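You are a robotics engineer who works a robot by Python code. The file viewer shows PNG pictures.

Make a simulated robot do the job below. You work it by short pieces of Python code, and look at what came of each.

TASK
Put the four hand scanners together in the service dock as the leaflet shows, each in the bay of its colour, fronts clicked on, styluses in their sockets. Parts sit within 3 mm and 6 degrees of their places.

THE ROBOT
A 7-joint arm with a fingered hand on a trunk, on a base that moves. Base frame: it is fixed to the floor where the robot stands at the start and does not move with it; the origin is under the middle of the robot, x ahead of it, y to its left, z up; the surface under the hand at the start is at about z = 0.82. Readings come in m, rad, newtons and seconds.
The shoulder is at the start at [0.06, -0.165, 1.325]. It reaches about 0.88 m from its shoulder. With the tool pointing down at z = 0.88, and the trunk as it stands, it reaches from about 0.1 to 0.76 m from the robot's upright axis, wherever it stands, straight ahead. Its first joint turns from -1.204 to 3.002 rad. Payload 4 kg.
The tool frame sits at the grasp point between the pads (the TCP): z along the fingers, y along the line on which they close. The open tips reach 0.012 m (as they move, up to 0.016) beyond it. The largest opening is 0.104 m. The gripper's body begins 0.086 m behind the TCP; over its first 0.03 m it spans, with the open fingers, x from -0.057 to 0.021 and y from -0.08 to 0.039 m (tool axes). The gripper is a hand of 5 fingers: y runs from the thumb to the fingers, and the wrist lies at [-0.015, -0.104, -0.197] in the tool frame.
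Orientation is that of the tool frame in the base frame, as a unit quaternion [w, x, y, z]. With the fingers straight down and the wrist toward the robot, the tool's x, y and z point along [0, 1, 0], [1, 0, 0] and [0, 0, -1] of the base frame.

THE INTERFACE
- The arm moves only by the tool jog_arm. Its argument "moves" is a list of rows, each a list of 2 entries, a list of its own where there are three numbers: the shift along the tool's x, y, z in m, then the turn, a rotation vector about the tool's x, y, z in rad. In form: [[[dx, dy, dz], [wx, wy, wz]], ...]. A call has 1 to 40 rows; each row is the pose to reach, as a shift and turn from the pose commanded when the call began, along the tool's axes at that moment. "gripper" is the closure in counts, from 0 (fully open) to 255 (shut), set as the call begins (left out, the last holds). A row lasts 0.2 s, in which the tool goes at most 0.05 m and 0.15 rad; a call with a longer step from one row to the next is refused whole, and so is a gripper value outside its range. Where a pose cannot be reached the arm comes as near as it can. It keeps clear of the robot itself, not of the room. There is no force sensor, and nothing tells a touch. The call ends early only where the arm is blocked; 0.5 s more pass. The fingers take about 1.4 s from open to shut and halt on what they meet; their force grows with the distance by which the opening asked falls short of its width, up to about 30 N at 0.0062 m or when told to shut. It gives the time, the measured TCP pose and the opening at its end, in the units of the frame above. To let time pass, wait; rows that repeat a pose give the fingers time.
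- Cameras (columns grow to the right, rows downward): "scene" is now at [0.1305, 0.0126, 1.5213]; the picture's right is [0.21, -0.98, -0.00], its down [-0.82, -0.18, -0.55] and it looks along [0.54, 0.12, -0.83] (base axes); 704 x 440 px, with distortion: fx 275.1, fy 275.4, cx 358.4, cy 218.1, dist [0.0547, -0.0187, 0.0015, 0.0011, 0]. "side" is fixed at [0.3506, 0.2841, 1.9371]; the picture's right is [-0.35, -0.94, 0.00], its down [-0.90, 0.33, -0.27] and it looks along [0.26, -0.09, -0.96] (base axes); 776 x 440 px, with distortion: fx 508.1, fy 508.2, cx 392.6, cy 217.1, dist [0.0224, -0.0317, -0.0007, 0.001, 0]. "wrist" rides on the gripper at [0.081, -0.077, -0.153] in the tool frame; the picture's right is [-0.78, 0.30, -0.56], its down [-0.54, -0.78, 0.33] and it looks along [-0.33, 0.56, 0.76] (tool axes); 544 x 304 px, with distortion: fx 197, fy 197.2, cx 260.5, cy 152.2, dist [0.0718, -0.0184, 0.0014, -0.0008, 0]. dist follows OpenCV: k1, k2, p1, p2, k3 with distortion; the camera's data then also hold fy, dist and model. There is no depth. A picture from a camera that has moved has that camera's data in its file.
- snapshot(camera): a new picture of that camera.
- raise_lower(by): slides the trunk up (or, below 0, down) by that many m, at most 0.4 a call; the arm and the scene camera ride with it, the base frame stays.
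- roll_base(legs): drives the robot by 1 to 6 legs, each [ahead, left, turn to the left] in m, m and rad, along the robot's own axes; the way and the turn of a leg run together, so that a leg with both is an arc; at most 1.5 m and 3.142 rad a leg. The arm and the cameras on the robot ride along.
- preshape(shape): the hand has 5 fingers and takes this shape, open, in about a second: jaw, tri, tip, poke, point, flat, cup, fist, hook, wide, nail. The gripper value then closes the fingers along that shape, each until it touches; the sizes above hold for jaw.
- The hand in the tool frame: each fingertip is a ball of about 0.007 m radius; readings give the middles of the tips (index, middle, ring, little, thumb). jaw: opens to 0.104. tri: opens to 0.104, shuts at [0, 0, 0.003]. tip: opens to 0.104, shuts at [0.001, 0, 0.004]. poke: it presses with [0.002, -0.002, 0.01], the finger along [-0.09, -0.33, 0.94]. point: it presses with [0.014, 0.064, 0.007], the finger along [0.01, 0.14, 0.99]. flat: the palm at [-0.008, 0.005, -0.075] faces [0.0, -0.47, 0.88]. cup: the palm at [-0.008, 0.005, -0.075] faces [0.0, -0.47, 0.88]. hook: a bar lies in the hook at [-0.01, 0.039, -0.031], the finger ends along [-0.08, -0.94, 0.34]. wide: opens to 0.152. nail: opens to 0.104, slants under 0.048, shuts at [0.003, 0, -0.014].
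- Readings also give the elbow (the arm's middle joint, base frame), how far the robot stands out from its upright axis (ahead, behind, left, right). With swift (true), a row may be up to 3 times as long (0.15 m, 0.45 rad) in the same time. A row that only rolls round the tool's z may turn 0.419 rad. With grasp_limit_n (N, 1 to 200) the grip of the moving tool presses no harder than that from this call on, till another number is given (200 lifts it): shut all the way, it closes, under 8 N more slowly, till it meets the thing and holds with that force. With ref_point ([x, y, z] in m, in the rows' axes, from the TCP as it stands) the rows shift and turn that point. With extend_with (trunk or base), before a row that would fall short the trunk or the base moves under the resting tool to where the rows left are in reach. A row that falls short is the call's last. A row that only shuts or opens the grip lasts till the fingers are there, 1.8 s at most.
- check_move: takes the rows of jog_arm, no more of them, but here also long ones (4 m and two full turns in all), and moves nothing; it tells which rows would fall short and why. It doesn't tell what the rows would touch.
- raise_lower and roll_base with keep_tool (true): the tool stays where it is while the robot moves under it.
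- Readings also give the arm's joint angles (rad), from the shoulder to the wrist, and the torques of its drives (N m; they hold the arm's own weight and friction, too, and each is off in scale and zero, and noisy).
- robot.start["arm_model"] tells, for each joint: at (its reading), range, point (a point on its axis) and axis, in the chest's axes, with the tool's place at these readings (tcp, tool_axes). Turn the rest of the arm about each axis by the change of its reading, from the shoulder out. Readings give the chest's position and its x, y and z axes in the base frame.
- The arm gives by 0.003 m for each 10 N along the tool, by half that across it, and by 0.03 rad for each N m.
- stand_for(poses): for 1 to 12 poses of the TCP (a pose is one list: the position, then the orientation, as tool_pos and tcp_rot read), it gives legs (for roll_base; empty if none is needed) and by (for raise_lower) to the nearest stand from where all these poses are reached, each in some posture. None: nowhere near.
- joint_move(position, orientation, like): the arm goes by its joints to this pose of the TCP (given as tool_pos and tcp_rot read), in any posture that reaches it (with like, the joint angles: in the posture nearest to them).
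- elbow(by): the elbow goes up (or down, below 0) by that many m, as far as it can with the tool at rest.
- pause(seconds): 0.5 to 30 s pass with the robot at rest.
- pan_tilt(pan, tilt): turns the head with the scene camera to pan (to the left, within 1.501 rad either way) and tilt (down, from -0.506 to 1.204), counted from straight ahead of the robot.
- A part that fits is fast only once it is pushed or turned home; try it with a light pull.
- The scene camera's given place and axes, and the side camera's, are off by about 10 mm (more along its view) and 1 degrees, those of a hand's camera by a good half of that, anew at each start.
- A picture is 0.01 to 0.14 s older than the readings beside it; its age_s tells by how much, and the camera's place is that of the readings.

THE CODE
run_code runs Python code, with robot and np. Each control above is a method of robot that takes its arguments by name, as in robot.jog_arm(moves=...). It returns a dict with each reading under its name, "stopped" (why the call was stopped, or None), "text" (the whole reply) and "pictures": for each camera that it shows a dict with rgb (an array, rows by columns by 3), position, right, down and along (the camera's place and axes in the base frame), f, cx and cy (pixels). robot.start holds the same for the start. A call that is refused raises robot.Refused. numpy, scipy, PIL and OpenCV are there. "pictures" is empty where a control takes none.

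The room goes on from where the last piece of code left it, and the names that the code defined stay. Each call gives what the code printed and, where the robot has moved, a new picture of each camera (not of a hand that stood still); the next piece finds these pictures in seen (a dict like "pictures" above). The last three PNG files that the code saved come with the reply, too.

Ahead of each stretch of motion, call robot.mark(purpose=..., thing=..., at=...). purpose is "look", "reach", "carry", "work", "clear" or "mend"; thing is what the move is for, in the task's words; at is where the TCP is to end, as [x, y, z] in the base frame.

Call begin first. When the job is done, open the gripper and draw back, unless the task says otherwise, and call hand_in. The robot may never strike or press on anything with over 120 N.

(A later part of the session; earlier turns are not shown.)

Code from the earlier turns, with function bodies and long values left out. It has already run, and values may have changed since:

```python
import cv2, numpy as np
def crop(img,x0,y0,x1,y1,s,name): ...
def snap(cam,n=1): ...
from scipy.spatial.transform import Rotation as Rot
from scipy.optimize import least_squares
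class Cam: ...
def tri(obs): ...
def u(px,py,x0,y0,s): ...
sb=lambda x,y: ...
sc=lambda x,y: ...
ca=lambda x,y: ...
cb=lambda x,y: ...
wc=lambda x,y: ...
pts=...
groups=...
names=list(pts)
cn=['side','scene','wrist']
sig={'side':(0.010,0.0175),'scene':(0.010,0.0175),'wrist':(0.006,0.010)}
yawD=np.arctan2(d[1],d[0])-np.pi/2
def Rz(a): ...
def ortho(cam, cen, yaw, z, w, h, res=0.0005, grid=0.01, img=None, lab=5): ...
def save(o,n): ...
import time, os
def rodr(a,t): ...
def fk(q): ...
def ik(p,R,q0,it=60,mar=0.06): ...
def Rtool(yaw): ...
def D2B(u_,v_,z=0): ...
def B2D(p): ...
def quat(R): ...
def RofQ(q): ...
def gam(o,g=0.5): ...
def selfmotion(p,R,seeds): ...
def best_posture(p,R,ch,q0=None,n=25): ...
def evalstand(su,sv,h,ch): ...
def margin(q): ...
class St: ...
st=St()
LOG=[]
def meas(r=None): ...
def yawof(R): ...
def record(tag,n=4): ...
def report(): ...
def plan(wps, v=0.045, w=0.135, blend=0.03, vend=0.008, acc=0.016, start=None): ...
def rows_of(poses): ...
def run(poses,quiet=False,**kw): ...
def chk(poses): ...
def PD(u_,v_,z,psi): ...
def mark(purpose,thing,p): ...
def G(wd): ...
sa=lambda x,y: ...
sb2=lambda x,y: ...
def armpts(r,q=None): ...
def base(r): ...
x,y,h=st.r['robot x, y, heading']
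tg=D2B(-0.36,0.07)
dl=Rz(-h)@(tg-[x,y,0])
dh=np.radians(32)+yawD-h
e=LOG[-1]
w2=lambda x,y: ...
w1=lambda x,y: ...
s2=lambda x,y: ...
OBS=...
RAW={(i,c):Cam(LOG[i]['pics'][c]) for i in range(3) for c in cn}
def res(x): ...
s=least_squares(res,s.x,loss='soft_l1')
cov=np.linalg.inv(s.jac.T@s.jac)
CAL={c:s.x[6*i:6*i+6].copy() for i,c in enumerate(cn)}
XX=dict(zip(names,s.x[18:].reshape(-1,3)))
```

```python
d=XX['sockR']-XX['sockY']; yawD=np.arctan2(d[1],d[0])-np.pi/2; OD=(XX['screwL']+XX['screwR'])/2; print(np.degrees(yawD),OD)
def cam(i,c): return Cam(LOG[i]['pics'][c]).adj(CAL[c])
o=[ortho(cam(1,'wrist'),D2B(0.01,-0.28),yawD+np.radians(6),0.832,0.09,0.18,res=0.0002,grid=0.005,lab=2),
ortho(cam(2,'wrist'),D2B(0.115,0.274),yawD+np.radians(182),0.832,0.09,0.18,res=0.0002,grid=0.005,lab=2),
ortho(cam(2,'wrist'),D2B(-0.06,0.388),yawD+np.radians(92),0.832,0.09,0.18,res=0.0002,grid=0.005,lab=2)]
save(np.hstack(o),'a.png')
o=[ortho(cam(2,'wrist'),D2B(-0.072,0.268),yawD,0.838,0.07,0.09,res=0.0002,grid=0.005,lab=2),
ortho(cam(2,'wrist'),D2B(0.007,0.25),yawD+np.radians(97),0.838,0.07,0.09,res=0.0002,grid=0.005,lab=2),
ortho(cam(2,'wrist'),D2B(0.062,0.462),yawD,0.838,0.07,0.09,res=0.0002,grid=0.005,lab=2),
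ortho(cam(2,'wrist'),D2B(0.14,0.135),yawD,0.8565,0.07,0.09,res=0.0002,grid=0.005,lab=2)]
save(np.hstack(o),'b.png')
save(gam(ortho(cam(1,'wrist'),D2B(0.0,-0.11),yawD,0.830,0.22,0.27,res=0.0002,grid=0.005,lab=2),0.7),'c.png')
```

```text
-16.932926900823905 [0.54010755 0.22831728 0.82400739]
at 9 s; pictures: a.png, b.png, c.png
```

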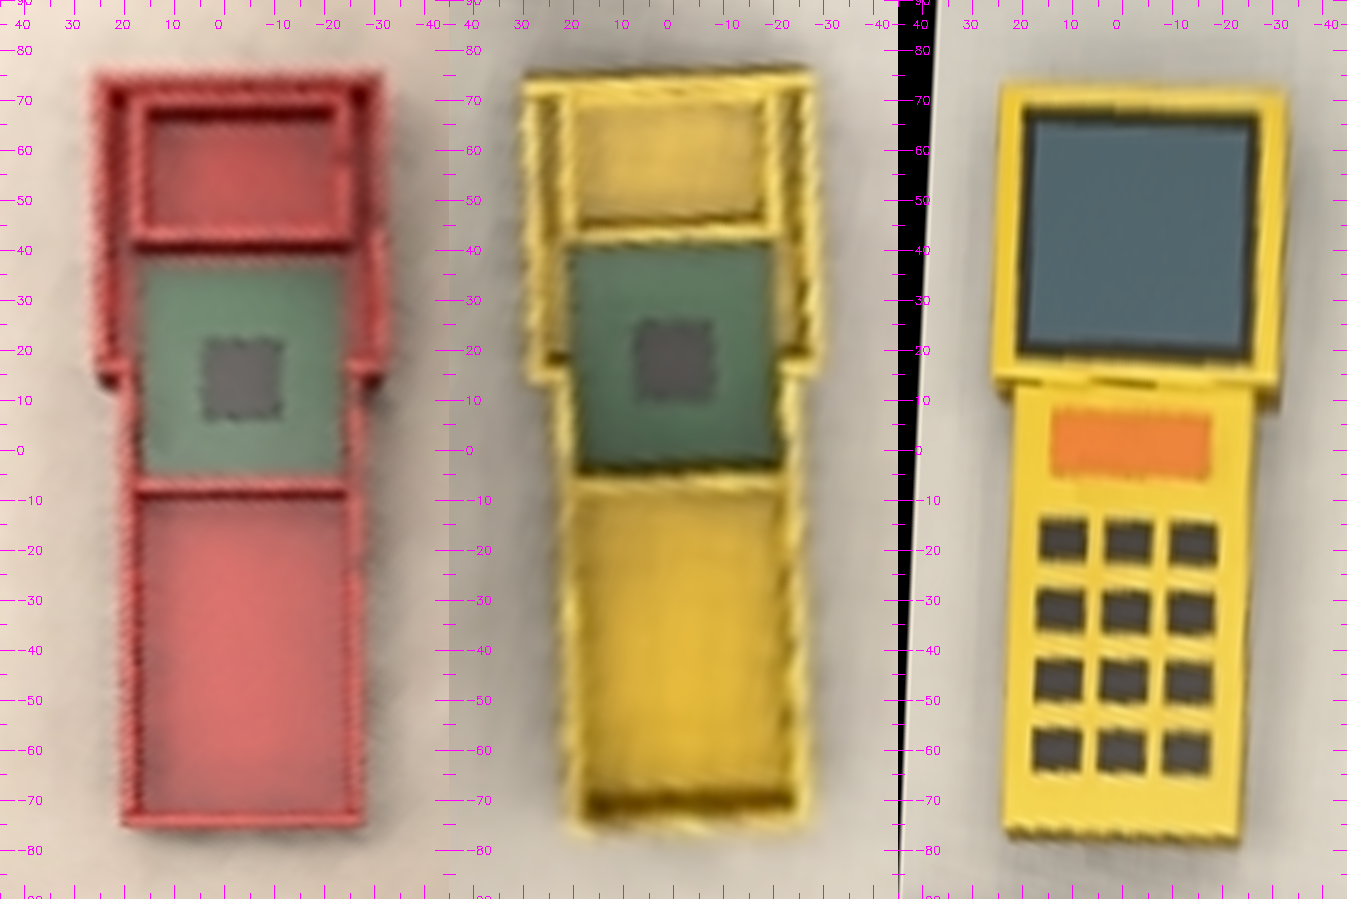

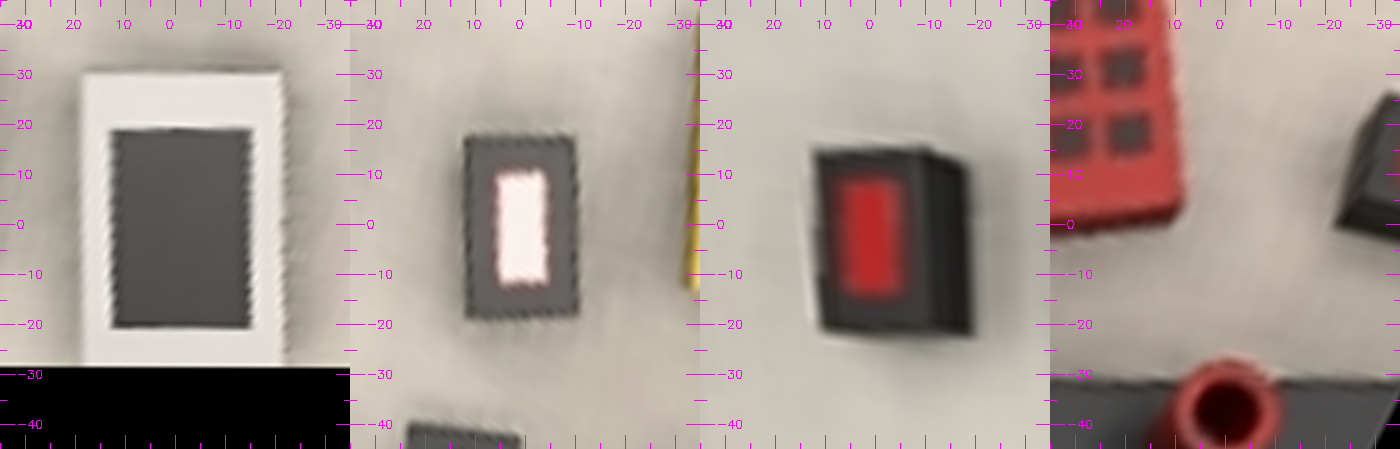

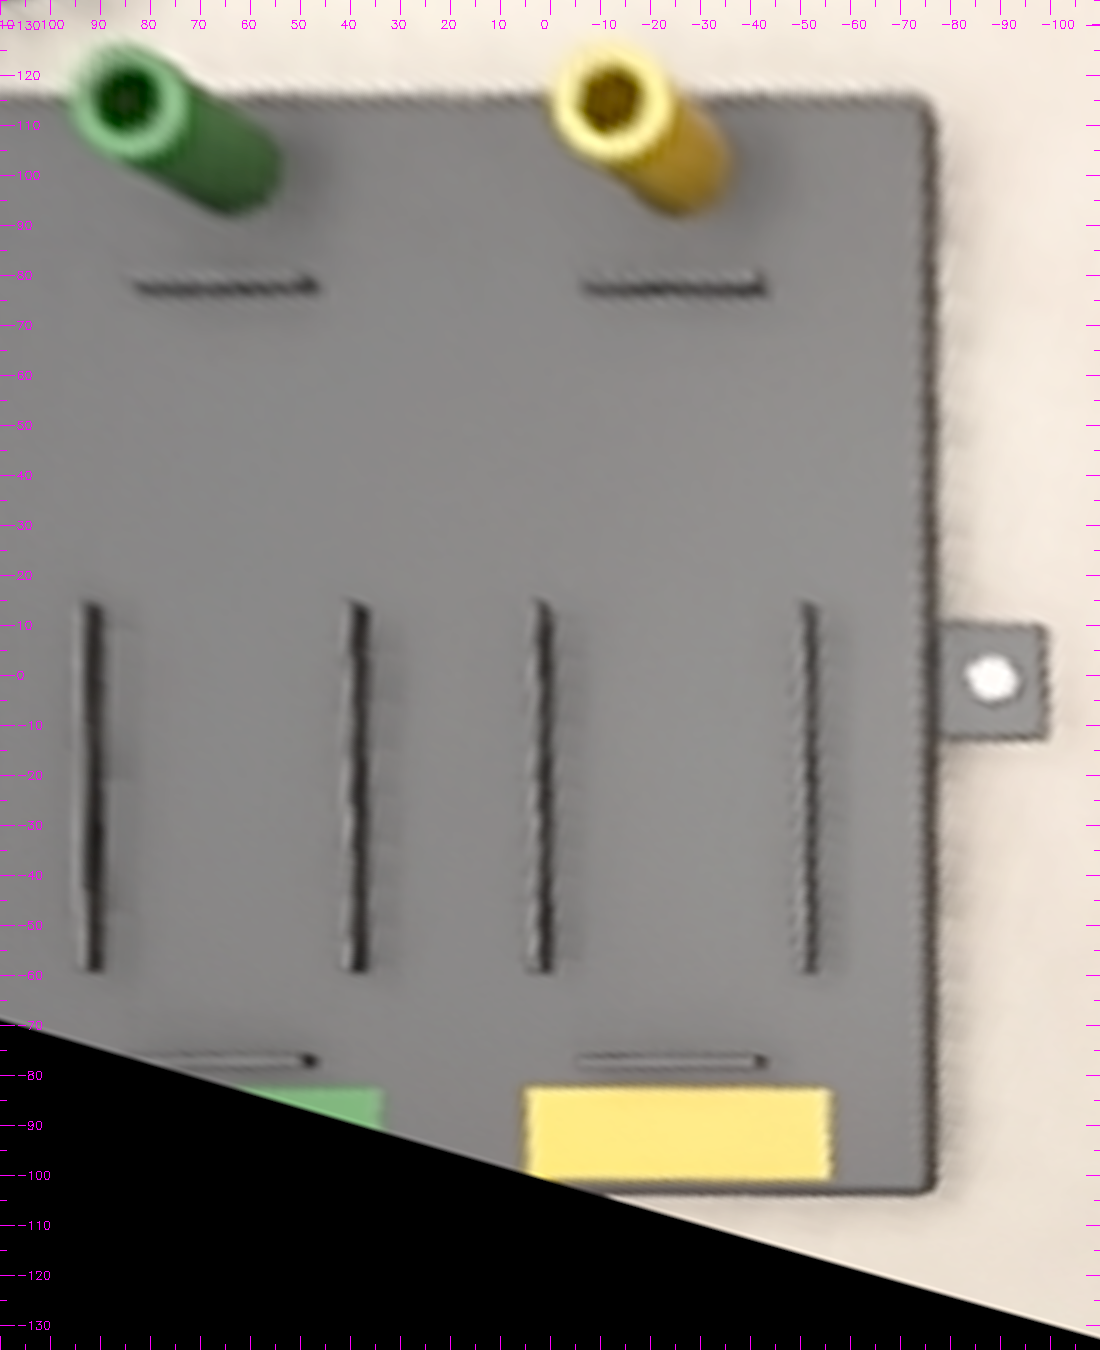

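```python
src=r'''
import scipy.sparse as sp
PAR=dict(zt=820.,
 bL=75,bwn=24,bww=29,bxs=15,bt=2.5,bH=12,bfl=2,bd0=-9,bd1=-7,bHd=10,bp0=42,bp1=44.5,bp2=68.5,bp3=70.5,bpy0=19,bpy1=21,bHp=10,bc0=-6,bc1=41,bcy=20,bcz=4,bcx=17.5,bcs=8,bcz2=5,
 fL=75,fwn=24,fww=29,fxs=15,fh1=11,fh2=14,fb0=21,fb1=71,fby=24,fs0=23,fs1=69,fsy=22,fo0=-2.5,fo1=10.5,foy=16,fk0=-15.5,fkp=14,fkx=4.5,fky=5,fkq=13,fkh=0.5,
 aL=30,aW=20,aH=17,alx=20,aly=14, mL=18,mW=11,mH=17,mlx=12,mly=5.5,
 dx0=-103,dx1=116,dW=185,dH=7,dp=90,dl0=-101,dl1=-82.5,dly=30,dr0=25,dr1=27.5,drx0=-60,drx1=15,drH=3,de0=76,de1=78.5,dey=18,dsx=103,dsr=10.5,dsi=6.5,dsH=36.5,dtx=11,dty=208,dtH=3,dsy=197,dscr=4.5,
 rL=100,rW=20,rH=5,rp=50,rr=10.5,rsH=28, sr=5,sL=96)
PAR={k:float(v) for k,v in PAR.items()}
KP=dict(back='b',front='f',bat='a',mod='m',dock='d',rack='r',sty='s')
def prims(kind,P):
    o=[]
    def B(x0,x1,y0,y1,z0,z1,m,ty=0): o.append((x0,x1,y0,y1,z0,z1,m,ty))
    def B2(x0,x1,y0,y1,z0,z1,m): B(x0,x1,y0,y1,z0,z1,m);B(x0,x1,-y1,-y0,z0,z1,m)
    def Cy(x,y,r,z0,z1,m,ty=2): B(x-r,x+r,y-r,y+r,z0,z1,m,ty)
    g=lambda s:[P[k] for k in s.split()]
    if kind=='back':
        L,wn,ww,xs,t,H,fl=g('bL bwn bww bxs bt bH bfl')
        B(-L,-L+t,-wn,wn,0,H,0);B2(-L+t,xs,wn-t,wn,0,H,0);B2(xs,xs+t,wn-t,ww,0,H,0);B2(xs+t,L-t,ww-t,ww,0,H,0);B(L-t,L,-ww,ww,0,H,0)
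        B(-L+t,xs+t,-wn+t,wn-t,0,fl,0);B(xs+t,L-t,-ww+t,ww-t,0,fl,0)
        B(P['bd0'],P['bd1'],-wn+t,wn-t,fl,P['bHd'],0)
        p0,p1,p2,p3,y0,y1,hp=g('bp0 bp1 bp2 bp3 bpy0 bpy1 bHp')
        B(p0,p1,-y1,y1,fl,hp,0);B(p2,p3,-y1,y1,fl,hp,0);B2(p1,p2,y0,y1,fl,hp,0)
        B(P['bc0'],P['bc1'],-P['bcy'],P['bcy'],fl,P['bcz'],1,1);c,s_=g('bcx bcs');B(c-s_,c+s_,-s_,s_,P['bcz'],P['bcz2'],2,1)
    elif kind=='front':
        L,wn,ww,xs,h1,h2=g('fL fwn fww fxs fh1 fh2')
        B(-L,xs,-wn,wn,0,h1,0);B(xs,L,-ww,ww,0,h2,0)
        B(P['fb0'],P['fb1'],-P['fby'],P['fby'],h2,h2+.2,1,1);B(P['fs0'],P['fs1'],-P['fsy'],P['fsy'],h2+.2,h2+.4,2,1)
        kh=max(P['fkh'],.1);B(P['fo0'],P['fo1'],-P['foy'],P['foy'],h1,h1+kh,3,1)
        for i in range(4):
            for j in(-1,0,1):
                x=P['fk0']-i*P['fkp'];y=j*P['fkq'];B(x-P['fkx'],x+P['fkx'],y-P['fky'],y+P['fky'],h1,h1+kh,4,1)
    elif kind in('bat','mod'):
        k=KP[kind];L,W,H,lx,ly=[P[k+n] for n in('L','W','H','lx','ly')]
        B(-L,L,-W,W,0,H,0);B(-lx,lx,-ly,ly,H,H+.3,1,1)
    elif kind=='dock':
        H=P['dH'];B(P['dx0'],P['dx1'],-P['dW'],P['dW'],0,H,0);B2(-P['dtx'],P['dtx'],P['dW'],P['dty'],0,P['dtH'],0)
        for s_ in(1,-1):Cy(0,s_*P['dsy'],P['dscr'],P['dtH'],P['dtH']+1,1,3)
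        for i in range(4):
            y=(1.5-i)*P['dp'];B(P['dl0'],P['dl1'],y-P['dly'],y+P['dly'],H,H+.2,2+i,1)
            for a,b in((P['dr0'],P['dr1']),(-P['dr1'],-P['dr0'])):B(P['drx0'],P['drx1'],y+a,y+b,H,H+P['drH'],0)
            for a,b in((P['de0'],P['de1']),(-P['de1'],-P['de0'])):B(a,b,y-P['dey'],y+P['dey'],H,H+P['drH'],0)
            Cy(P['dsx'],y,P['dsr'],H,P['dsH'],6+i);Cy(P['dsx'],y,P['dsi'],P['dsH'],P['dsH']+.05,10+i,3)
    elif kind=='rack':
        B(-P['rW'],P['rW'],-P['rL'],P['rL'],0,P['rH'],0)
        for i in range(4):Cy(0,(1.5-i)*P['rp'],P['rr'],P['rH'],P['rsH'],1)
    elif kind=='sty': Cy(0,0,P['sr'],-P['sL'],0,0)
    return np.array(o,float)
KIND={}
PK=('x','y','z','yaw','rx','ry')
def setobj(n,kind,x,y,z=0,yaw=0,rx=0,ry=0):
    KIND[n]=kind
    for k,v in zip(PK,(x,y,z,yaw,rx,ry)):PAR[n+'.'+k]=float(v)
def opose(n,P=None):
    P=P or PAR
    return np.array([P[n+'.x'],P[n+'.y'],P[n+'.z']+P['zt']]),Rot.from_euler('ZYX',[P[n+'.yaw'],P[n+'.ry'],P[n+'.rx']],degrees=True).as_matrix()
def setpose(n,kind,p,R):
    a=Rot.from_matrix(R).as_euler('ZYX',degrees=True);setobj(n,kind,p[0],p[1],p[2]-PAR['zt'],a[0],a[2],a[1])
def toW(p,R=None):
    q=B2D(np.asarray(p,float))*1000
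    return q if R is None else (q,Rz(-yawD)@R)
def toB(p,R=None):
    q=D2B(p[0]/1000,p[1]/1000,p[2]/1000)
    return q if R is None else (q,Rz(yawD)@R)
def wcam(i,c,P=None):
    P=P or PAR
    k=RAWC.get((i,c))
    if k is None:
        k=Cam(LOG[i]['pics'][c]);k.C,k.R=toW(k.C,k.R);RAWC[i,c]=k
    x=np.array([P[c+'.%d'%j] for j in range(6)]);x[3:]=np.radians(x[3:]);k=k.adj(x)
    if 'v%d%s.0'%(i,c) in P:
        x=np.array([P['v%d%s.%d'%(i,c,j)] for j in range(6)]);k.C=k.C+x[:3];k.R=Rot.from_rotvec(np.radians(x[3:])).as_matrix()@k.R
    if c+'.f' in P:
        k.K=k.K.copy();k.K[0,0]*=1+P[c+'.f']/100;k.K[1,1]*=1+P[c+'.f']/100;k.K[0,2]+=P[c+'.cx'];k.K[1,2]+=P[c+'.cy'];k.d=k.d+np.array([P[c+'.k1'],P[c+'.k2'],0,0,0])/100
    return k
RAWC={};NM={};SS=3
def nmap(k,c):
    key=(c,k.K.round(3).tobytes(),k.d.round(6).tobytes())
    if NM.get(c,(0,))[0]!=key:
        H,W=k.img.shape[:2];jj,ii=np.meshgrid(np.arange(-1,W+1.),np.arange(-1,H+1.))
        n=cv2.undistortPointsIter(np.stack([jj,ii],-1).reshape(-1,1,2),k.K,k.d,None,None,(3,30,1e-8)).reshape(H+2,W+2,2).astype(np.float32)
        n=cv2.resize(n,None,fx=SS,fy=SS,interpolation=cv2.INTER_LINEAR)[SS:-SS,SS:-SS];NM[c]=(key,n)
    return NM[c][1]
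def hit(o,d,pr):
    if pr[7]<2:
        with np.errstate(all='ignore'):
            inv=1/d;a=(pr[[0,2,4]]-o)*inv;b=(pr[[1,3,5]]-o)*inv
        tn=np.minimum(a,b);tf=np.maximum(a,b).min(-1);ax=tn.argmax(-1);t=tn.max(-1)
        return np.where((t<tf)&(t>0),t,np.inf),ax
    c=np.array([pr[0]+pr[1],pr[2]+pr[3]])/2;r=(pr[1]-pr[0])/2;e=o[:2]-c
    A=d[...,0]**2+d[...,1]**2+1e-12;Bq=d[...,0]*e[0]+d[...,1]*e[1];ds=Bq*Bq-A*(e@e-r*r);sq=np.sqrt(np.maximum(ds,0))
    t0=(-Bq-sq)/A;t1=(-Bq+sq)/A;a=(pr[4]-o[2])/d[...,2];b=(pr[5]-o[2])/d[...,2];tz=np.minimum(a,b)
    t=np.maximum(t0,tz);return np.where((ds>0)&(t<np.minimum(t1,np.maximum(a,b)))&(t>0),t,np.inf),np.where(tz>t0,2,0)
CORN=np.array([[i,j,k] for i in(0,1) for j in(0,1) for k in(0,1)],float)
def local(pr,T): return pr[...,[0,2,4]]*(1-T)+pr[...,[1,3,5]]*T
class Scene:
    def __init__(s,i,c,objs):
        s.k=k=wcam(i,c);s.c=c;s.labs={('table',):0};s.items=[];s.info={};H,W=k.img.shape[:2]
        for n in objs:
            p,R=opose(n);pr=prims(KIND[n],PAR);o=R.T@(k.C-p);s.info[n]=(p,R,pr,o)
            for q in pr:
                X=local(q,CORN)@R.T+p;zc=(X-k.C)@k.R[:,2]
                if zc.max()<10:continue
                if q[1]-q[0]>100 or q[3]-q[2]>100 or zc.min()<10:
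                    g_=np.linspace(0,1,25);X=local(q,np.array([[a,b,z] for a in g_ for b in g_ for z in(0,1)]))@R.T+p;X=X[(X-k.C)@k.R[:,2]>10]
                uv=k.proj(X);lo=uv.min(0)-2;hi=uv.max(0)+2
                if hi[0]<0 or hi[1]<0 or lo[0]>W or lo[1]>H:continue
                ids=[]
                for ax in range(3):
                    sd=int(o[ax]>q[2*ax+1])
                    key=(n,q[6]) if q[7] in(1,3) else (n,q[6],ax,sd,round(q[2*ax+sd]*4)) if (q[7]==0 or ax==2) else (n,q[6],'side')
                    ids.append(s.labs.setdefault(key,len(s.labs)))
                s.items.append((n,q,lo,hi,np.array(ids)))
    def cast(s,uv):
        d=s.k.ray(uv);t=np.full(len(uv),np.inf);lab=np.zeros(len(uv),int)
        for n,q,lo,hi,ids in s.items:
            m=np.nonzero((uv[:,0]>lo[0])&(uv[:,0]<hi[0])&(uv[:,1]>lo[1])&(uv[:,1]<hi[1]))[0]
            if not len(m):continue
            p,R,_,o=s.info[n];tt,ax=hit(o,d[m]@R,q);b=tt<t[m]-1e-6;t[m[b]]=tt[b];lab[m[b]]=ids[ax[b]]
        return t,lab
    def render(s,x0,y0,x1,y1):
        nm=nmap(s.k,s.c)[y0*SS:y1*SS,x0*SS:x1*SS];d=np.concatenate([nm,np.ones(nm.shape[:2]+(1,),np.float32)],-1)
        t=np.full(d.shape[:2],np.inf);lab=np.zeros(d.shape[:2],np.int32)
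        for n,q,lo,hi,ids in s.items:
            a=np.maximum(((lo-[x0,y0])*SS).astype(int),0);b=np.maximum(((hi-[x0,y0]+1)*SS).astype(int),0);sl=(slice(a[1],b[1]),slice(a[0],b[0]))
            if d[sl].size==0:continue
            p,R,_,o=s.info[n];tt,ax=hit(o,d[sl]@(s.k.R.T@R),q);m=tt<t[sl]-1e-6;t[sl][m]=tt[m];lab[sl][m]=ids[ax[m]]
        return lab
    def edges(s,n):
        k=s.k;p,R,pr,o=s.info[n];H,W=k.img.shape[:2]
        dist=max(np.min((local(pr[:,None,:],CORN).reshape(-1,3)@R.T+p-k.C)@k.R[:,2]),120);st_=0.6*dist/k.K[0,0]
        I=[];T=[];D=[]
        for j,q in enumerate(pr):
            if q[7]<2:
                for ax in((0,1,2) if q[7]==0 else(0,1)):
                    a,b=q[2*ax],q[2*ax+1];g_=(np.arange(np.ceil(a/st_-.37),np.floor(b/st_-.37)+1)+.37)*st_
                    if len(g_)==0 or b<=a:continue
                    ot=[x for x in range(3) if x!=ax]
                    for e0 in(0,1):
                        for e1 in((0,1) if q[7]==0 else(1,)):
                            t=np.zeros((len(g_),3));t[:,ax]=(g_-a)/(b-a);t[:,ot[0]]=e0;t[:,ot[1]]=e1;dd=np.zeros((len(g_),3));dd[:,ax]=st_
                            I.append(np.full(len(g_),j));T.append(t);D.append(dd)
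            else:
                r=(q[1]-q[0])/2;m=max(int(2*np.pi*r/st_),12);th=np.arange(m)*2*np.pi/m
                for z in((0,1) if q[7]==2 else(1,)):
                    I.append(np.full(m,j));T.append(np.c_[.5+.5*np.cos(th),.5+.5*np.sin(th),np.full(m,z)]);D.append(np.c_[-np.sin(th),np.cos(th),0*th]*2*np.pi*r/m)
                e=o[:2]-[(q[0]+q[1])/2,(q[2]+q[3])/2];de=np.linalg.norm(e)
                if q[7]==2 and de>r*1.05:
                    m=max(int((q[5]-q[4])/st_),2)
                    for sg in(1,-1):
                        a=np.arctan2(e[1],e[0])+sg*np.arccos(r/de)
                        I.append(np.full(m,j));T.append(np.c_[np.full(m,.5+.5*np.cos(a)),np.full(m,.5+.5*np.sin(a)),(np.arange(m)+.5)/m]);D.append(np.tile([0,0,(q[5]-q[4])/m],(m,1)))
        I=np.concatenate(I);T=np.concatenate(T);D=np.concatenate(D);Xl=local(pr[I],T)
        ix=np.unique(np.c_[Xl,D].round(3),axis=0,return_index=True)[1];I,T,D,Xl=I[ix],T[ix],D[ix],Xl[ix]
        X=Xl@R.T+p;qc=(X-k.C)@k.R;uv=k.proj(X);tg=k.proj(X+D@R.T)-uv;ds=np.linalg.norm(tg,axis=1)
        m=(qc[:,2]>10)&((qc[:,0]**2+qc[:,1]**2)<2.9*qc[:,2]**2)&(uv[:,0]>-1)&(uv[:,0]<W)&(uv[:,1]>-1)&(uv[:,1]<H)&(ds>1e-3)
        if not m.any():return None
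        I,T,X,uv,tg,ds=I[m],T[m],X[m],uv[m],tg[m],ds[m];nr=np.c_[tg[:,1],-tg[:,0]]/ds[:,None]
        ta,la=s.cast(uv-.03*nr);tb,lb=s.cast(uv+.03*nr);te=np.linalg.norm(X-k.C,axis=1)
        m=(la!=lb)&(np.minimum(abs(ta-te),abs(tb-te))<0.5+te*0.002)
        if not m.any():return None
        return dict(n=n,I=I[m],T=T[m],uv=uv[m],nr=nr[m],ds=ds[m],la=la[m],lb=lb[m])
PSF={'wrist':[0.62,0.0,1.3],'side':[0.62,0.3,1.2],'scene':[0.62,0.3,1.2]}
YCC=np.array([[.299,.587,.114],[.5,-.4187,-.0813],[-.1687,-.3313,.5]])
def occl(i,c,k):
    r=LOG[i]['r'];H,W=k.img.shape[:2];m=np.zeros((H,W),np.uint8)
    p,R=toW(*meas(r));segs=[];tips=np.array(r['fingertips'])*1000;T=lambda a:p+R@np.array(a,float)
    for j,t in enumerate(tips):
        kn=[3-17*j,38,-62+3*j] if j<4 else [3,-38,-72]
        mid=(t+kn)/2+([0,11,3] if j<4 else [0,-10,0])
        segs+=[(T(t),T(mid),8.5,12),(T(mid),T(kn),12,13 if j<4 else 21)]
    segs+=[(T([0,22,-85]),T([-5,-35,-130]),23,30),(T([-35,22,-85]),T([-25,-35,-130]),23,30)]
    if c!='wrist':
        A=armpts(r)*1000;segs+=[(T([-15,-35,-130]),A[5],42,65),(A[5],A[3],65,60),(A[3],A[1],68,72),(T([81,-77,-158]),T([81,-77,-158]),26,26),(T([81,-77,-158]),T([0,-75,-180]),14,14)]
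        if c=='scene':segs+=[(A[1],A[0],78,78)]
    for a,b,r0,r1 in segs:
        for t in np.linspace(0,1,24):
            X=a+(b-a)*t;q=(X-k.C)@k.R;rr=r0+(r1-r0)*t
            if q[2]<rr*1.1:continue
            e=np.cross(X-k.C,[1,.3,.2]);e/=np.linalg.norm(e);f=np.cross(X-k.C,e);f/=np.linalg.norm(f);th=np.linspace(0,6.283,16)[:,None]
            Y=X+rr*(np.cos(th)*e+np.sin(th)*f)
            if ((Y-k.C)@k.R[:,2]).min()<5:continue
            cv2.fillConvexPoly(m,np.clip(k.proj(Y),-3000,3000).round().astype(np.int32),1)
    for poly in LOG[i].get('mask',{}).get(c,[]):cv2.fillPoly(m,[np.array(poly,np.int32)],1)
    return m>0
OCC={}
def kern(c):
    sy,am,sc=PSF[c]
    g=lambda d2,s:np.exp(-d2/(2*s*s))/(2*np.pi*s*s)
    return (lambda d2:(1+am)*g(d2,sy)-am*g(d2,np.hypot(sy,1.1))),(lambda d2:g(d2,sc))
def lin(i,c,objs,act,free,TS=10,keep=None):
    S=Scene(i,c,objs);k=S.k;H,W=k.img.shape[:2];nf=len(free);Hs=np.zeros((nf,nf));gs=np.zeros(nf)
    if (i,c) not in OCC:OCC[i,c]=occl(i,c,k)
    E=[e for e in(S.edges(n) for n in act) if e]
    if not E:return Hs,gs,0,0
    uv,nr,ds,la,lb=[np.concatenate([e[x] for e in E]) for x in('uv','nr','ds','la','lb')]
    N=np.zeros((len(uv),nf));off=np.cumsum([0]+[len(e['uv']) for e in E])
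    for j,f in enumerate(free):
        pre=f.split('.')[0];isc=pre==c or pre=='v%d%s'%(i,c)
        sel=[a for a,e in enumerate(E) if isc or f=='zt' or pre==e['n'] or('.' not in f and f[0]==KP[KIND[e['n']]])]
        if not sel:continue
        P=dict(PAR);P[f]+=0.01;k2=wcam(i,c,P) if isc else k
        for a in sel:
            e=E[a];p,R=opose(e['n'],P);pr=prims(KIND[e['n']],P) if '.' not in f else S.info[e['n']][2]
            N[off[a]:off[a+1],j]=((k2.proj(local(pr[e['I']],e['T'])@R.T+p)-e['uv'])*e['nr']).sum(1)/0.01
    x0,y0=np.maximum(uv.min(0).astype(int)-9,0);x1,y1=np.minimum(uv.max(0).astype(int)+10,[W,H])
    lab=S.render(x0,y0,x1,y1);h,w=y1-y0,x1-x0
    near=np.zeros((h,w),np.uint8);pi=np.clip(uv.round().astype(int)-[x0,y0],0,[w-1,h-1]);near[pi[:,1],pi[:,0]]=1
    near=cv2.dilate(near,cv2.getStructuringElement(cv2.MORPH_ELLIPSE,(7,7)))>0;near&=~OCC[i,c][y0:y1,x0:x1]
    near[:2]=near[-2:]=False;near[:,:2]=near[:,-2:]=False
    yy,xx=np.nonzero(near)
    if len(yy)<20:return Hs,gs,0,0
    obs=k.img[y0:y1,x0:x1][yy,xx].astype(float)@YCC.T
    ky,kc=kern(c);Rr=3*SS;o1=np.arange(-Rr,Rr+1);oy,ox=[a.ravel() for a in np.meshgrid(o1,o1,indexing='ij')];mm=ox**2+oy**2<=(Rr+.5)**2;ox,oy=ox[mm],oy[mm];d2=(ox**2+oy**2)/SS**2
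    wy=ky(d2);wy/=wy.sum();wc=kc(d2);wc/=wc.sum();lp=np.pad(lab,Rr,mode='edge');nl=len(S.labs);npx=len(yy)
    Lp=lp[(yy*SS+SS//2+Rr)[:,None]+oy,(xx*SS+SS//2+Rr)[:,None]+ox]+np.arange(npx)[:,None]*nl
    AY=np.bincount(Lp.ravel(),np.tile(wy,npx),npx*nl).reshape(npx,nl);AC=np.bincount(Lp.ravel(),np.tile(wc,npx),npx*nl).reshape(npx,nl)
    As=(AY,AC,AC);wt=np.ones(npx);col=np.zeros((nl,3))
    mats={};mid=np.array([mats.setdefault(key[:2],len(mats)) for key in S.labs]);M=np.eye(len(mats))[mid]
    for it in range(3):
        for ch in range(3):
            A=As[ch]@M;cm=np.linalg.solve((A.T*wt)@A+1e-2*np.eye(len(mats)),(A.T*wt)@obs[:,ch]+1e-2*obs[:,ch].mean())[mid]
            A=As[ch];col[:,ch]=np.linalg.solve((A.T*wt)@A+.15*np.eye(nl),(A.T*wt)@obs[:,ch]+.15*cm)
        rg=obs-np.stack([As[ch]@col[:,ch] for ch in range(3)],1);wt=1/(1+(rg**2).sum(1)/25**2)
    wt=1/(1+((rg**2).sum(1)/55**2)**2)
    tid=(yy//TS)*1000+xx//TS;cost=0;cnt=0;syn=obs-rg;ul=uv-[x0,y0]
    for t in np.unique(tid):
        m=np.nonzero(tid==t)[0]
        if len(m)<8:continue
        ty,tx=divmod(t,1000);e=np.nonzero((ul[:,0]>tx*TS-3)&(ul[:,0]<tx*TS+TS+2)&(ul[:,1]>ty*TS-3)&(ul[:,1]<ty*TS+TS+2))[0]
        ls=np.nonzero(AC[m].sum(0)>1e-4)[0];d2=(xx[m,None]-ul[e,0])**2+(yy[m,None]-ul[e,1])**2;Ky=ky(d2)*ds[e];Kc=kc(d2)*ds[e];w_=wt[m]
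        act_=np.nonzero(np.abs(N[e]).sum(0)>0)[0];Ne=N[e][:,act_];Ht=0;gt=0;rs=0
        for ch in range(3):
            A=np.c_[As[ch][m][:,ls],np.ones(len(m)),(xx[m]-xx[m].mean())/TS,(yy[m]-yy[m].mean())/TS];lam=np.r_[np.full(len(ls),0.8),.5,.5,.5]
            Mi=np.linalg.solve((A.T*w_)@A+np.diag(lam),A.T*w_);dc=Mi@rg[m,ch];r=rg[m,ch]-A@dc;cl=col[:,ch].copy();cl[ls]+=dc[:len(ls)];syn[m,ch]+=A@dc
            J=((Ky if ch==0 else Kc)*(cl[la[e]]-cl[lb[e]]))@Ne;Jp=J-A@(Mi@J)
            Ht=Ht+(J.T*w_)@Jp;gt=gt+(J.T*w_)@r;rs+=(r*r).sum()+0.3*(lam*dc*dc).sum()
        ms=rs/len(m);wtile=1/(40+ms)/6/(1+ms/600)
        Hs[np.ix_(act_,act_)]+=wtile*Ht;gs[act_]+=wtile*gt;cost+=np.log(40+ms)*len(m);cnt+=len(m)
    if keep is not None:keep[i,c]=dict(uv=uv,px=(yy+y0,xx+x0),syn=syn@np.linalg.inv(YCC).T)
    return Hs,gs,cost,cnt
KEEP={}
def fit(views,free,its=6,prior=None,verb=False,tol=0.02,over=1.0):
    # views: (log index, camera, all objects, active objects); free: name -> prior sigma
    fr=list(free);sg=np.array([free[f] for f in fr],float);x0=np.array([(prior or {}).get(f,PAR[f]) for f in fr])
    for it in range(its):
        Hs=np.diag(1/sg**2);x=np.array([PAR[f] for f in fr]);g_=(x0-x)/sg**2;cs=[]
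        for v in views:
            a,b,cst,cnt=lin(*v,fr,keep=KEEP);Hs=Hs+a;g_=g_+b;cs.append(round(float(np.sqrt(max(np.exp(cst/max(cnt,1))-40,0))),1))
        dx=over*np.linalg.solve(Hs,g_)
        for f,d_ in zip(fr,dx):PAR[f]+=float(d_)
        if verb:print(it,cs,'step %.2f'%abs(dx).max(),fr[abs(dx).argmax()])
        if abs(dx).max()<tol:break
    fit.cov=np.linalg.inv(Hs);fit.cs=cs;fit.step=abs(dx).max()
    return dict(zip(fr,np.sqrt(np.diag(fit.cov))))
def overlay(i,c,objs,roi=None,s=5,act=None,mask=False,g=1,mar=12):
    S=Scene(i,c,objs);E=[e for e in(S.edges(n) for n in(act or objs)) if e];H,W=S.k.img.shape[:2]
    uv=np.concatenate([e['uv'] for e in E]) if E else np.zeros((0,2))
    if roi is None:roi=list(np.maximum(uv.min(0).astype(int)-mar,0))+list(np.minimum(uv.max(0).astype(int)+mar,[W,H]))
    x0,y0,x1,y1=roi;im=gam(S.k.img,g)
    if mask:
        m=occl(i,c,S.k);im=im.copy();im[m]=(im[m]*0.7+np.array([0,0,70])).astype(np.uint8)
    o=cv2.resize(im[y0:y1,x0:x1],None,fx=s,fy=s,interpolation=cv2.INTER_CUBIC)
    q=((uv-[x0,y0]+.5)*s-.5).round().astype(int);q=q[(q[:,0]>=0)&(q[:,1]>=0)&(q[:,0]<o.shape[1])&(q[:,1]<o.shape[0])];o[q[:,1],q[:,0]]=(0,255,255)
    return o
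def showp(ns,sd={}):
    for n in ns:print('%-8s'%n,' '.join('%s %.2f%s'%(k,PAR[n+'.'+k],'(%.2f)'%sd[n+'.'+k] if n+'.'+k in sd else '') for k in PK))
'''
open('vis.py','w').write(src); exec(src)
for c in cn:
    for j in range(6): PAR[c+'.%d'%j]=float(CAL[c][j]*1000 if j<3 else np.degrees(CAL[c][j]))
setobj('dock','dock',0,0)
def fromfeat(n,kind,X,off,yaw):
    p=toW(X); setobj(n,kind,p[0]-off*np.cos(np.radians(yaw)),p[1]-off*np.sin(np.radians(yaw)),0,yaw)
for cl,yw in dict(R=6,Y=182.5,B=1,G=-92).items(): fromfeat('b'+cl,'back',XX['chip'+cl],17.5,yw)
for cl,yw in dict(R=5,Y=91,B=1.5,G=0.5).items(): fromfeat('f'+cl,'front',XX['or'+cl],4,yw)
k=wcam(0,'side')
for n,kind,uv,yw in [('a1','bat',sb(381,430),4),('a2','bat',sb(582,1094),0),('a3','bat',sb(1007,375),19),('a4','bat',sc(1099,548),0),('m1','mod',sb(136,824),2),('m2','mod',sb(623,908),98),('m3','mod',sb(993,550),79),('m4','mod',sb(1160,556),102)]:
    p=k.onz(uv,837); setobj(n,kind,p[0],p[1],0,yw)
sp_=np.array([toW(XX['sty'+c]) for c in 'GYBR']); setobj('rack','rack',*sp_.mean(0)[:2])
for c,p in zip('GYBR',sp_): setobj('s'+c,'sty',p[0],p[1],101)
ALL=list(KIND); showp(ALL)
t=time.time()
save(overlay(0,'side',ALL,s=3),'a.png'); save(overlay(2,'wrist',ALL,roi=(0,80,340,304),s=5,mask=True),'b.png'); save(overlay(1,'wrist',ALL,roi=(0,0,340,304),s=4,mask=True),'c.png'); print(time.time()-t)
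```

```text
dock     x 0.00 y 0.00 z 0.00 yaw 0.00 rx 0.00 ry 0.00
bR       x 8.44 y -283.05 z 0.00 yaw 6.00 rx 0.00 ry 0.00
bY       x 116.21 y 275.25 z 0.00 yaw 182.50 rx 0.00 ry 0.00
bB       x 315.94 y 261.10 z 0.00 yaw 1.00 rx 0.00 ry 0.00
bG       x 377.54 y 126.89 z 0.00 yaw -92.00 rx 0.00 ry 0.00
fR       x 224.75 y 167.76 z 0.00 yaw 5.00 rx 0.00 ry 0.00
fY       x -58.58 y 385.02 z 0.00 yaw 91.00 rx 0.00 ry 0.00
fB       x 104.33 y 392.94 z 0.00 yaw 1.50 rx 0.00 ry 0.00
fG       x -2.44 y -412.87 z 0.00 yaw 0.50 rx 0.00 ry 0.00
a1       x 237.37 y 360.79 z 0.00 yaw 4.00 rx 0.00 ry 0.00
a2       x -72.40 y 267.46 z 0.00 yaw 0.00 rx 0.00 ry 0.00
a3       x 245.11 y 71.54 z 0.00 yaw 19.00 rx 0.00 ry 0.00
a4       x -41.05 y -485.14 z 0.00 yaw 0.00 rx 0.00 ry 0.00
m1       x 59.26 y 462.86 z 0.00 yaw 2.00 rx 0.00 ry 0.00
m2       x 6.68 y 250.01 z 0.00 yaw 98.00 rx 0.00 ry 0.00
m3       x 159.83 y 81.73 z 0.00 yaw 79.00 rx 0.00 ry 0.00
m4       x 151.67 y 5.70 z 0.00 yaw 102.00 rx 0.00 ry 0.00
rack     x 140.59 y -350.08 z 0.00 yaw 0.00 rx 0.00 ry 0.00
sG       x 140.67 y -274.53 z 101.00 yaw 0.00 rx 0.00 ry 0.00
sY       x 140.66 y -325.22 z 101.00 yaw 0.00 rx 0.00 ry 0.00
sB       x 140.56 y -374.91 z 101.00 yaw 0.00 rx 0.00 ry 0.00
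sR       x 140.46 y -425.68 z 101.00 yaw 0.00 rx 0.00 ry 0.00
3.398125410079956
at 9 s; pictures: a.png, b.png, c.png
```

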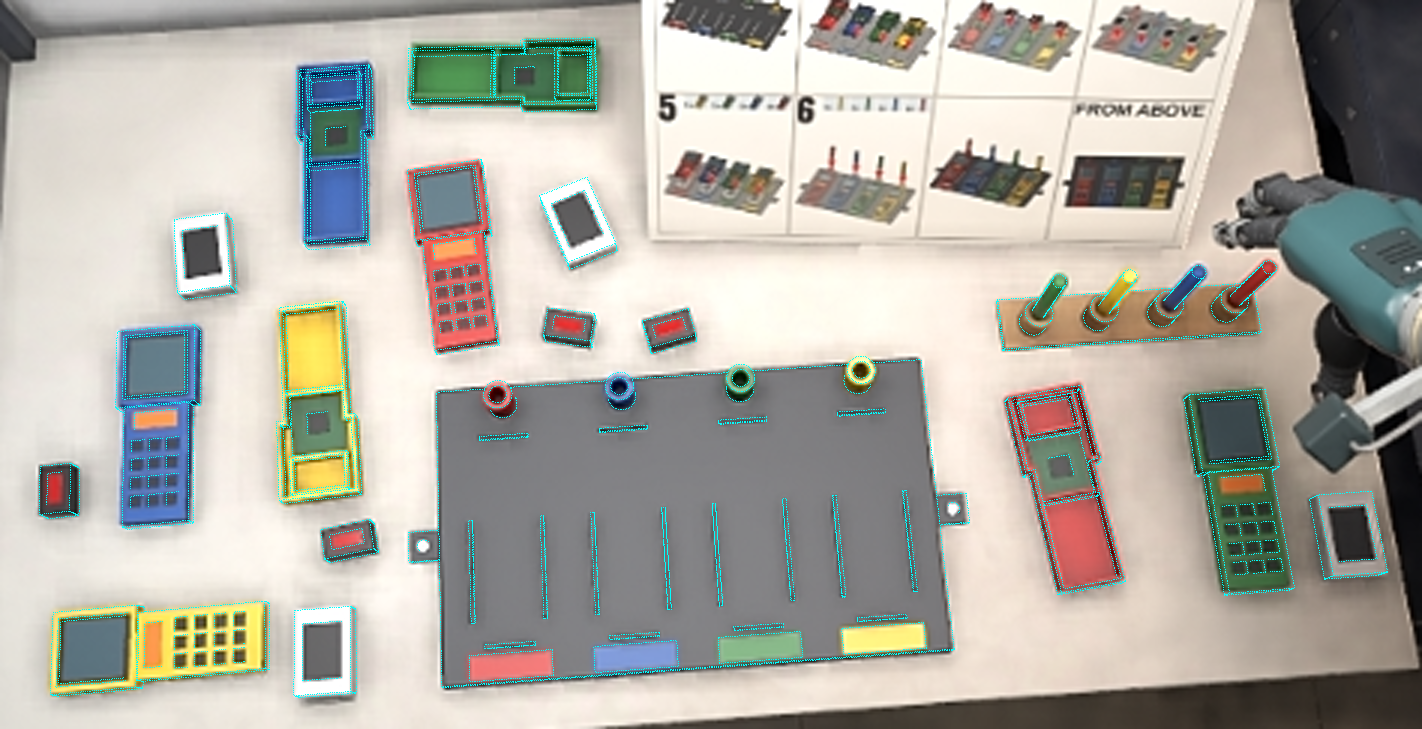

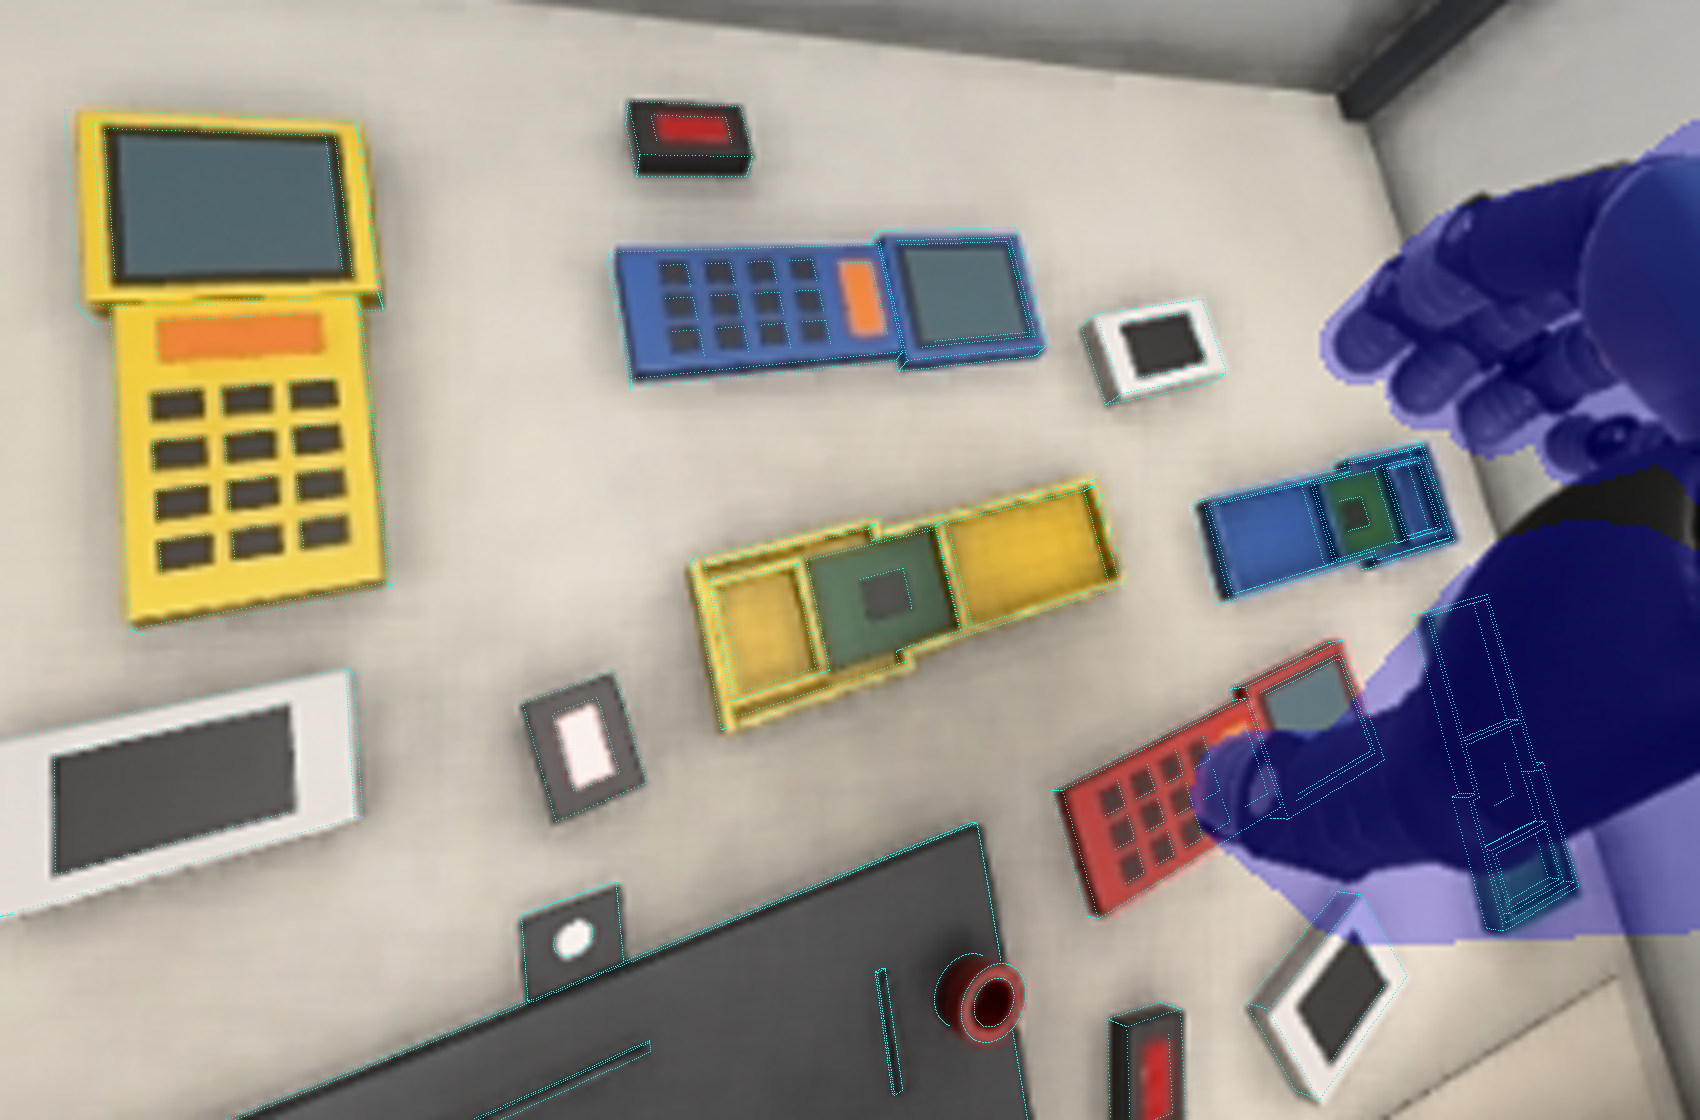

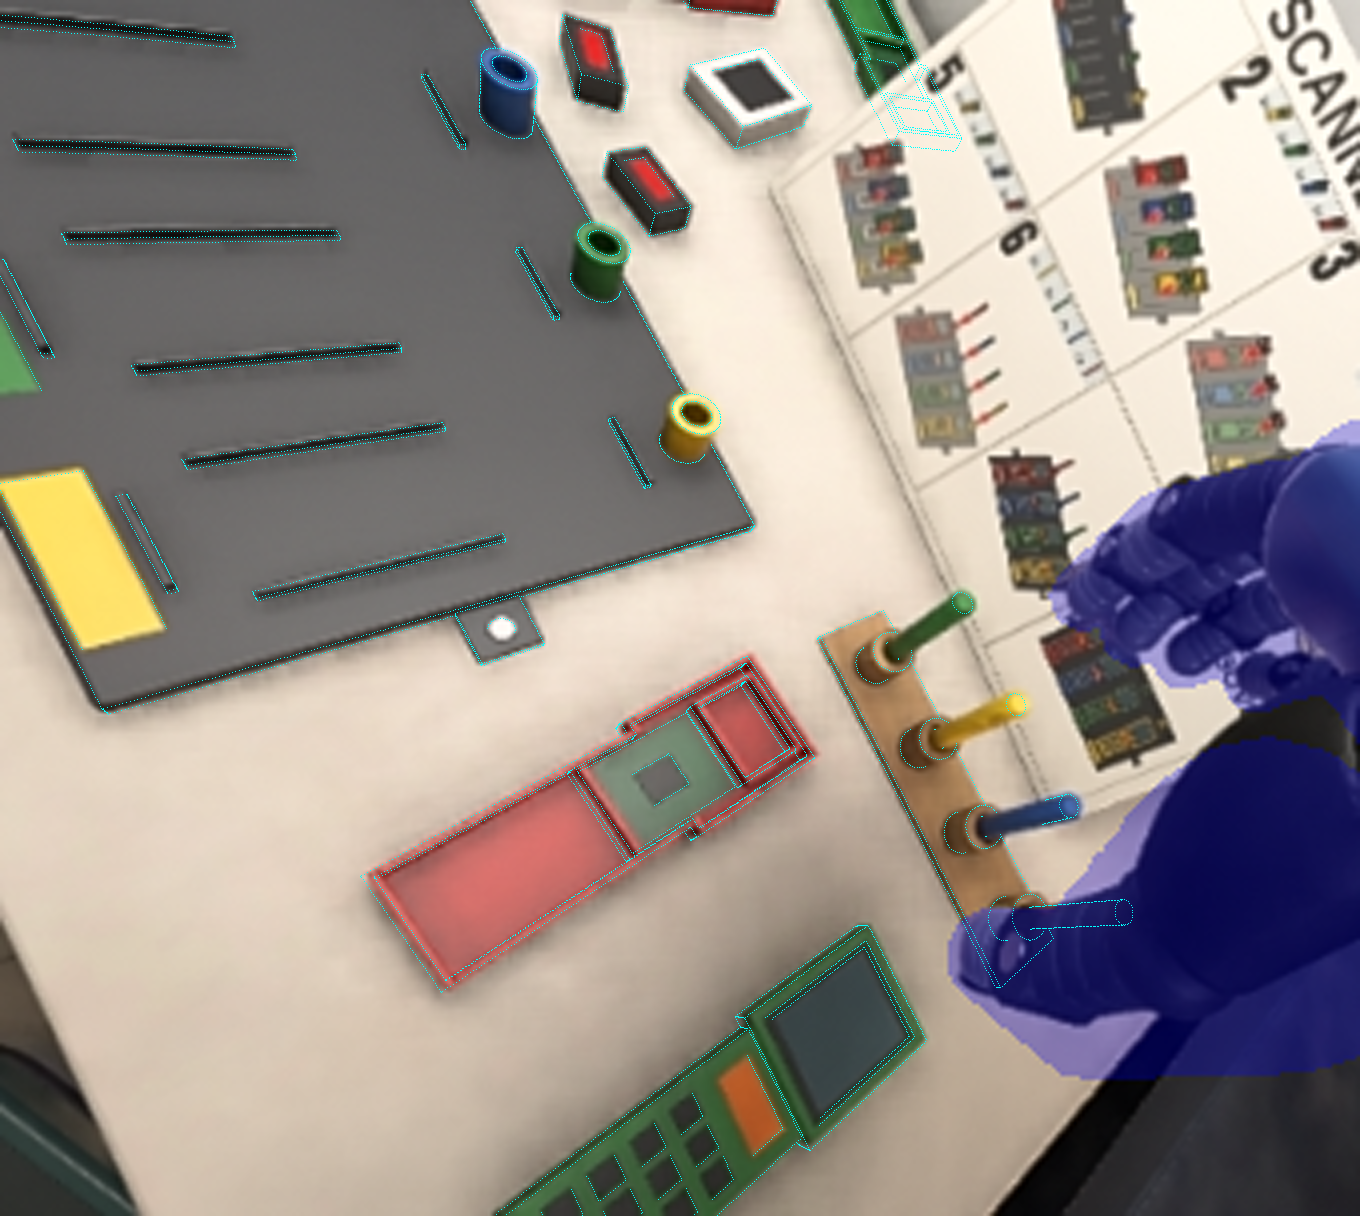

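```python
lf=np.array([toW(XX[k]) for k in['leafBL','leafBR','leafTR','leafTL']]); print(lf.round(0))
src=src.replace("    for poly in LOG[i]","""    Y=np.array([lf[j]+(lf[(j+1)%4]-lf[j])*t for j in range(4) for t in np.linspace(0,1,20)]);Y=Y[(Y-k.C)@k.R[:,2]>30]
    if len(Y)>3 and k.C[0]<lf[0,0]+(k.C[2]-lf[0,2])*0.5:
        m2=np.zeros_like(m);cv2.fillPoly(m2,[np.clip(k.proj(Y),-3000,3000).round().astype(np.int32)],1);m|=cv2.dilate(m2,np.ones((5,5),np.uint8))
    for poly in LOG[i]""").replace("[3,-38,-72]","[3,-30,-72]").replace("[0,-10,0]","[0,-7,0]")
def reload():
    global PAR,KIND,PSF,KEEP
    keep=(PAR,KIND,PSF); open('vis.py','w').write(src); exec(src,globals()); new=PAR; PAR,KIND,PSF=keep
    for k_,v_ in new.items(): PAR.setdefault(k_,v_)
reload()
V0=[(0,'side',ALL,ALL),(0,'scene',ALL,ALL),(0,'wrist',ALL,ALL),(1,'wrist',ALL,ALL),(2,'wrist',ALL,ALL),(2,'scene',ALL,ALL)]
fp={n+'.'+k:5 for n in ALL for k in(('x','y') if KIND[n]=='sty' else('x','y','yaw'))}
t=time.time(); sd=fit(V0,fp,its=4,verb=True); print(time.time()-t)
```

```text
[[ 231.   15.  823.]
 [ 195. -403.  824.]
 [ 343. -414. 1084.]
 [ 378.    5. 1084.]]
0 [12.7, 12.4, 9.7, 9.8, 11.5, 11.0] step 2.51 m3.yaw
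1 [11.3, 11.4, 8.8, 9.1, 9.9, 10.0] step 0.78 bB.x
2 [10.9, 11.3, 8.6, 9.0, 9.4, 9.8] step 0.65 bB.x
3 [10.7, 11.2, 8.5, 8.9, 9.3, 9.8] step 0.34 bR.x
52.38828444480896
at 9 s; pictures: none, as the robot has not moved
```

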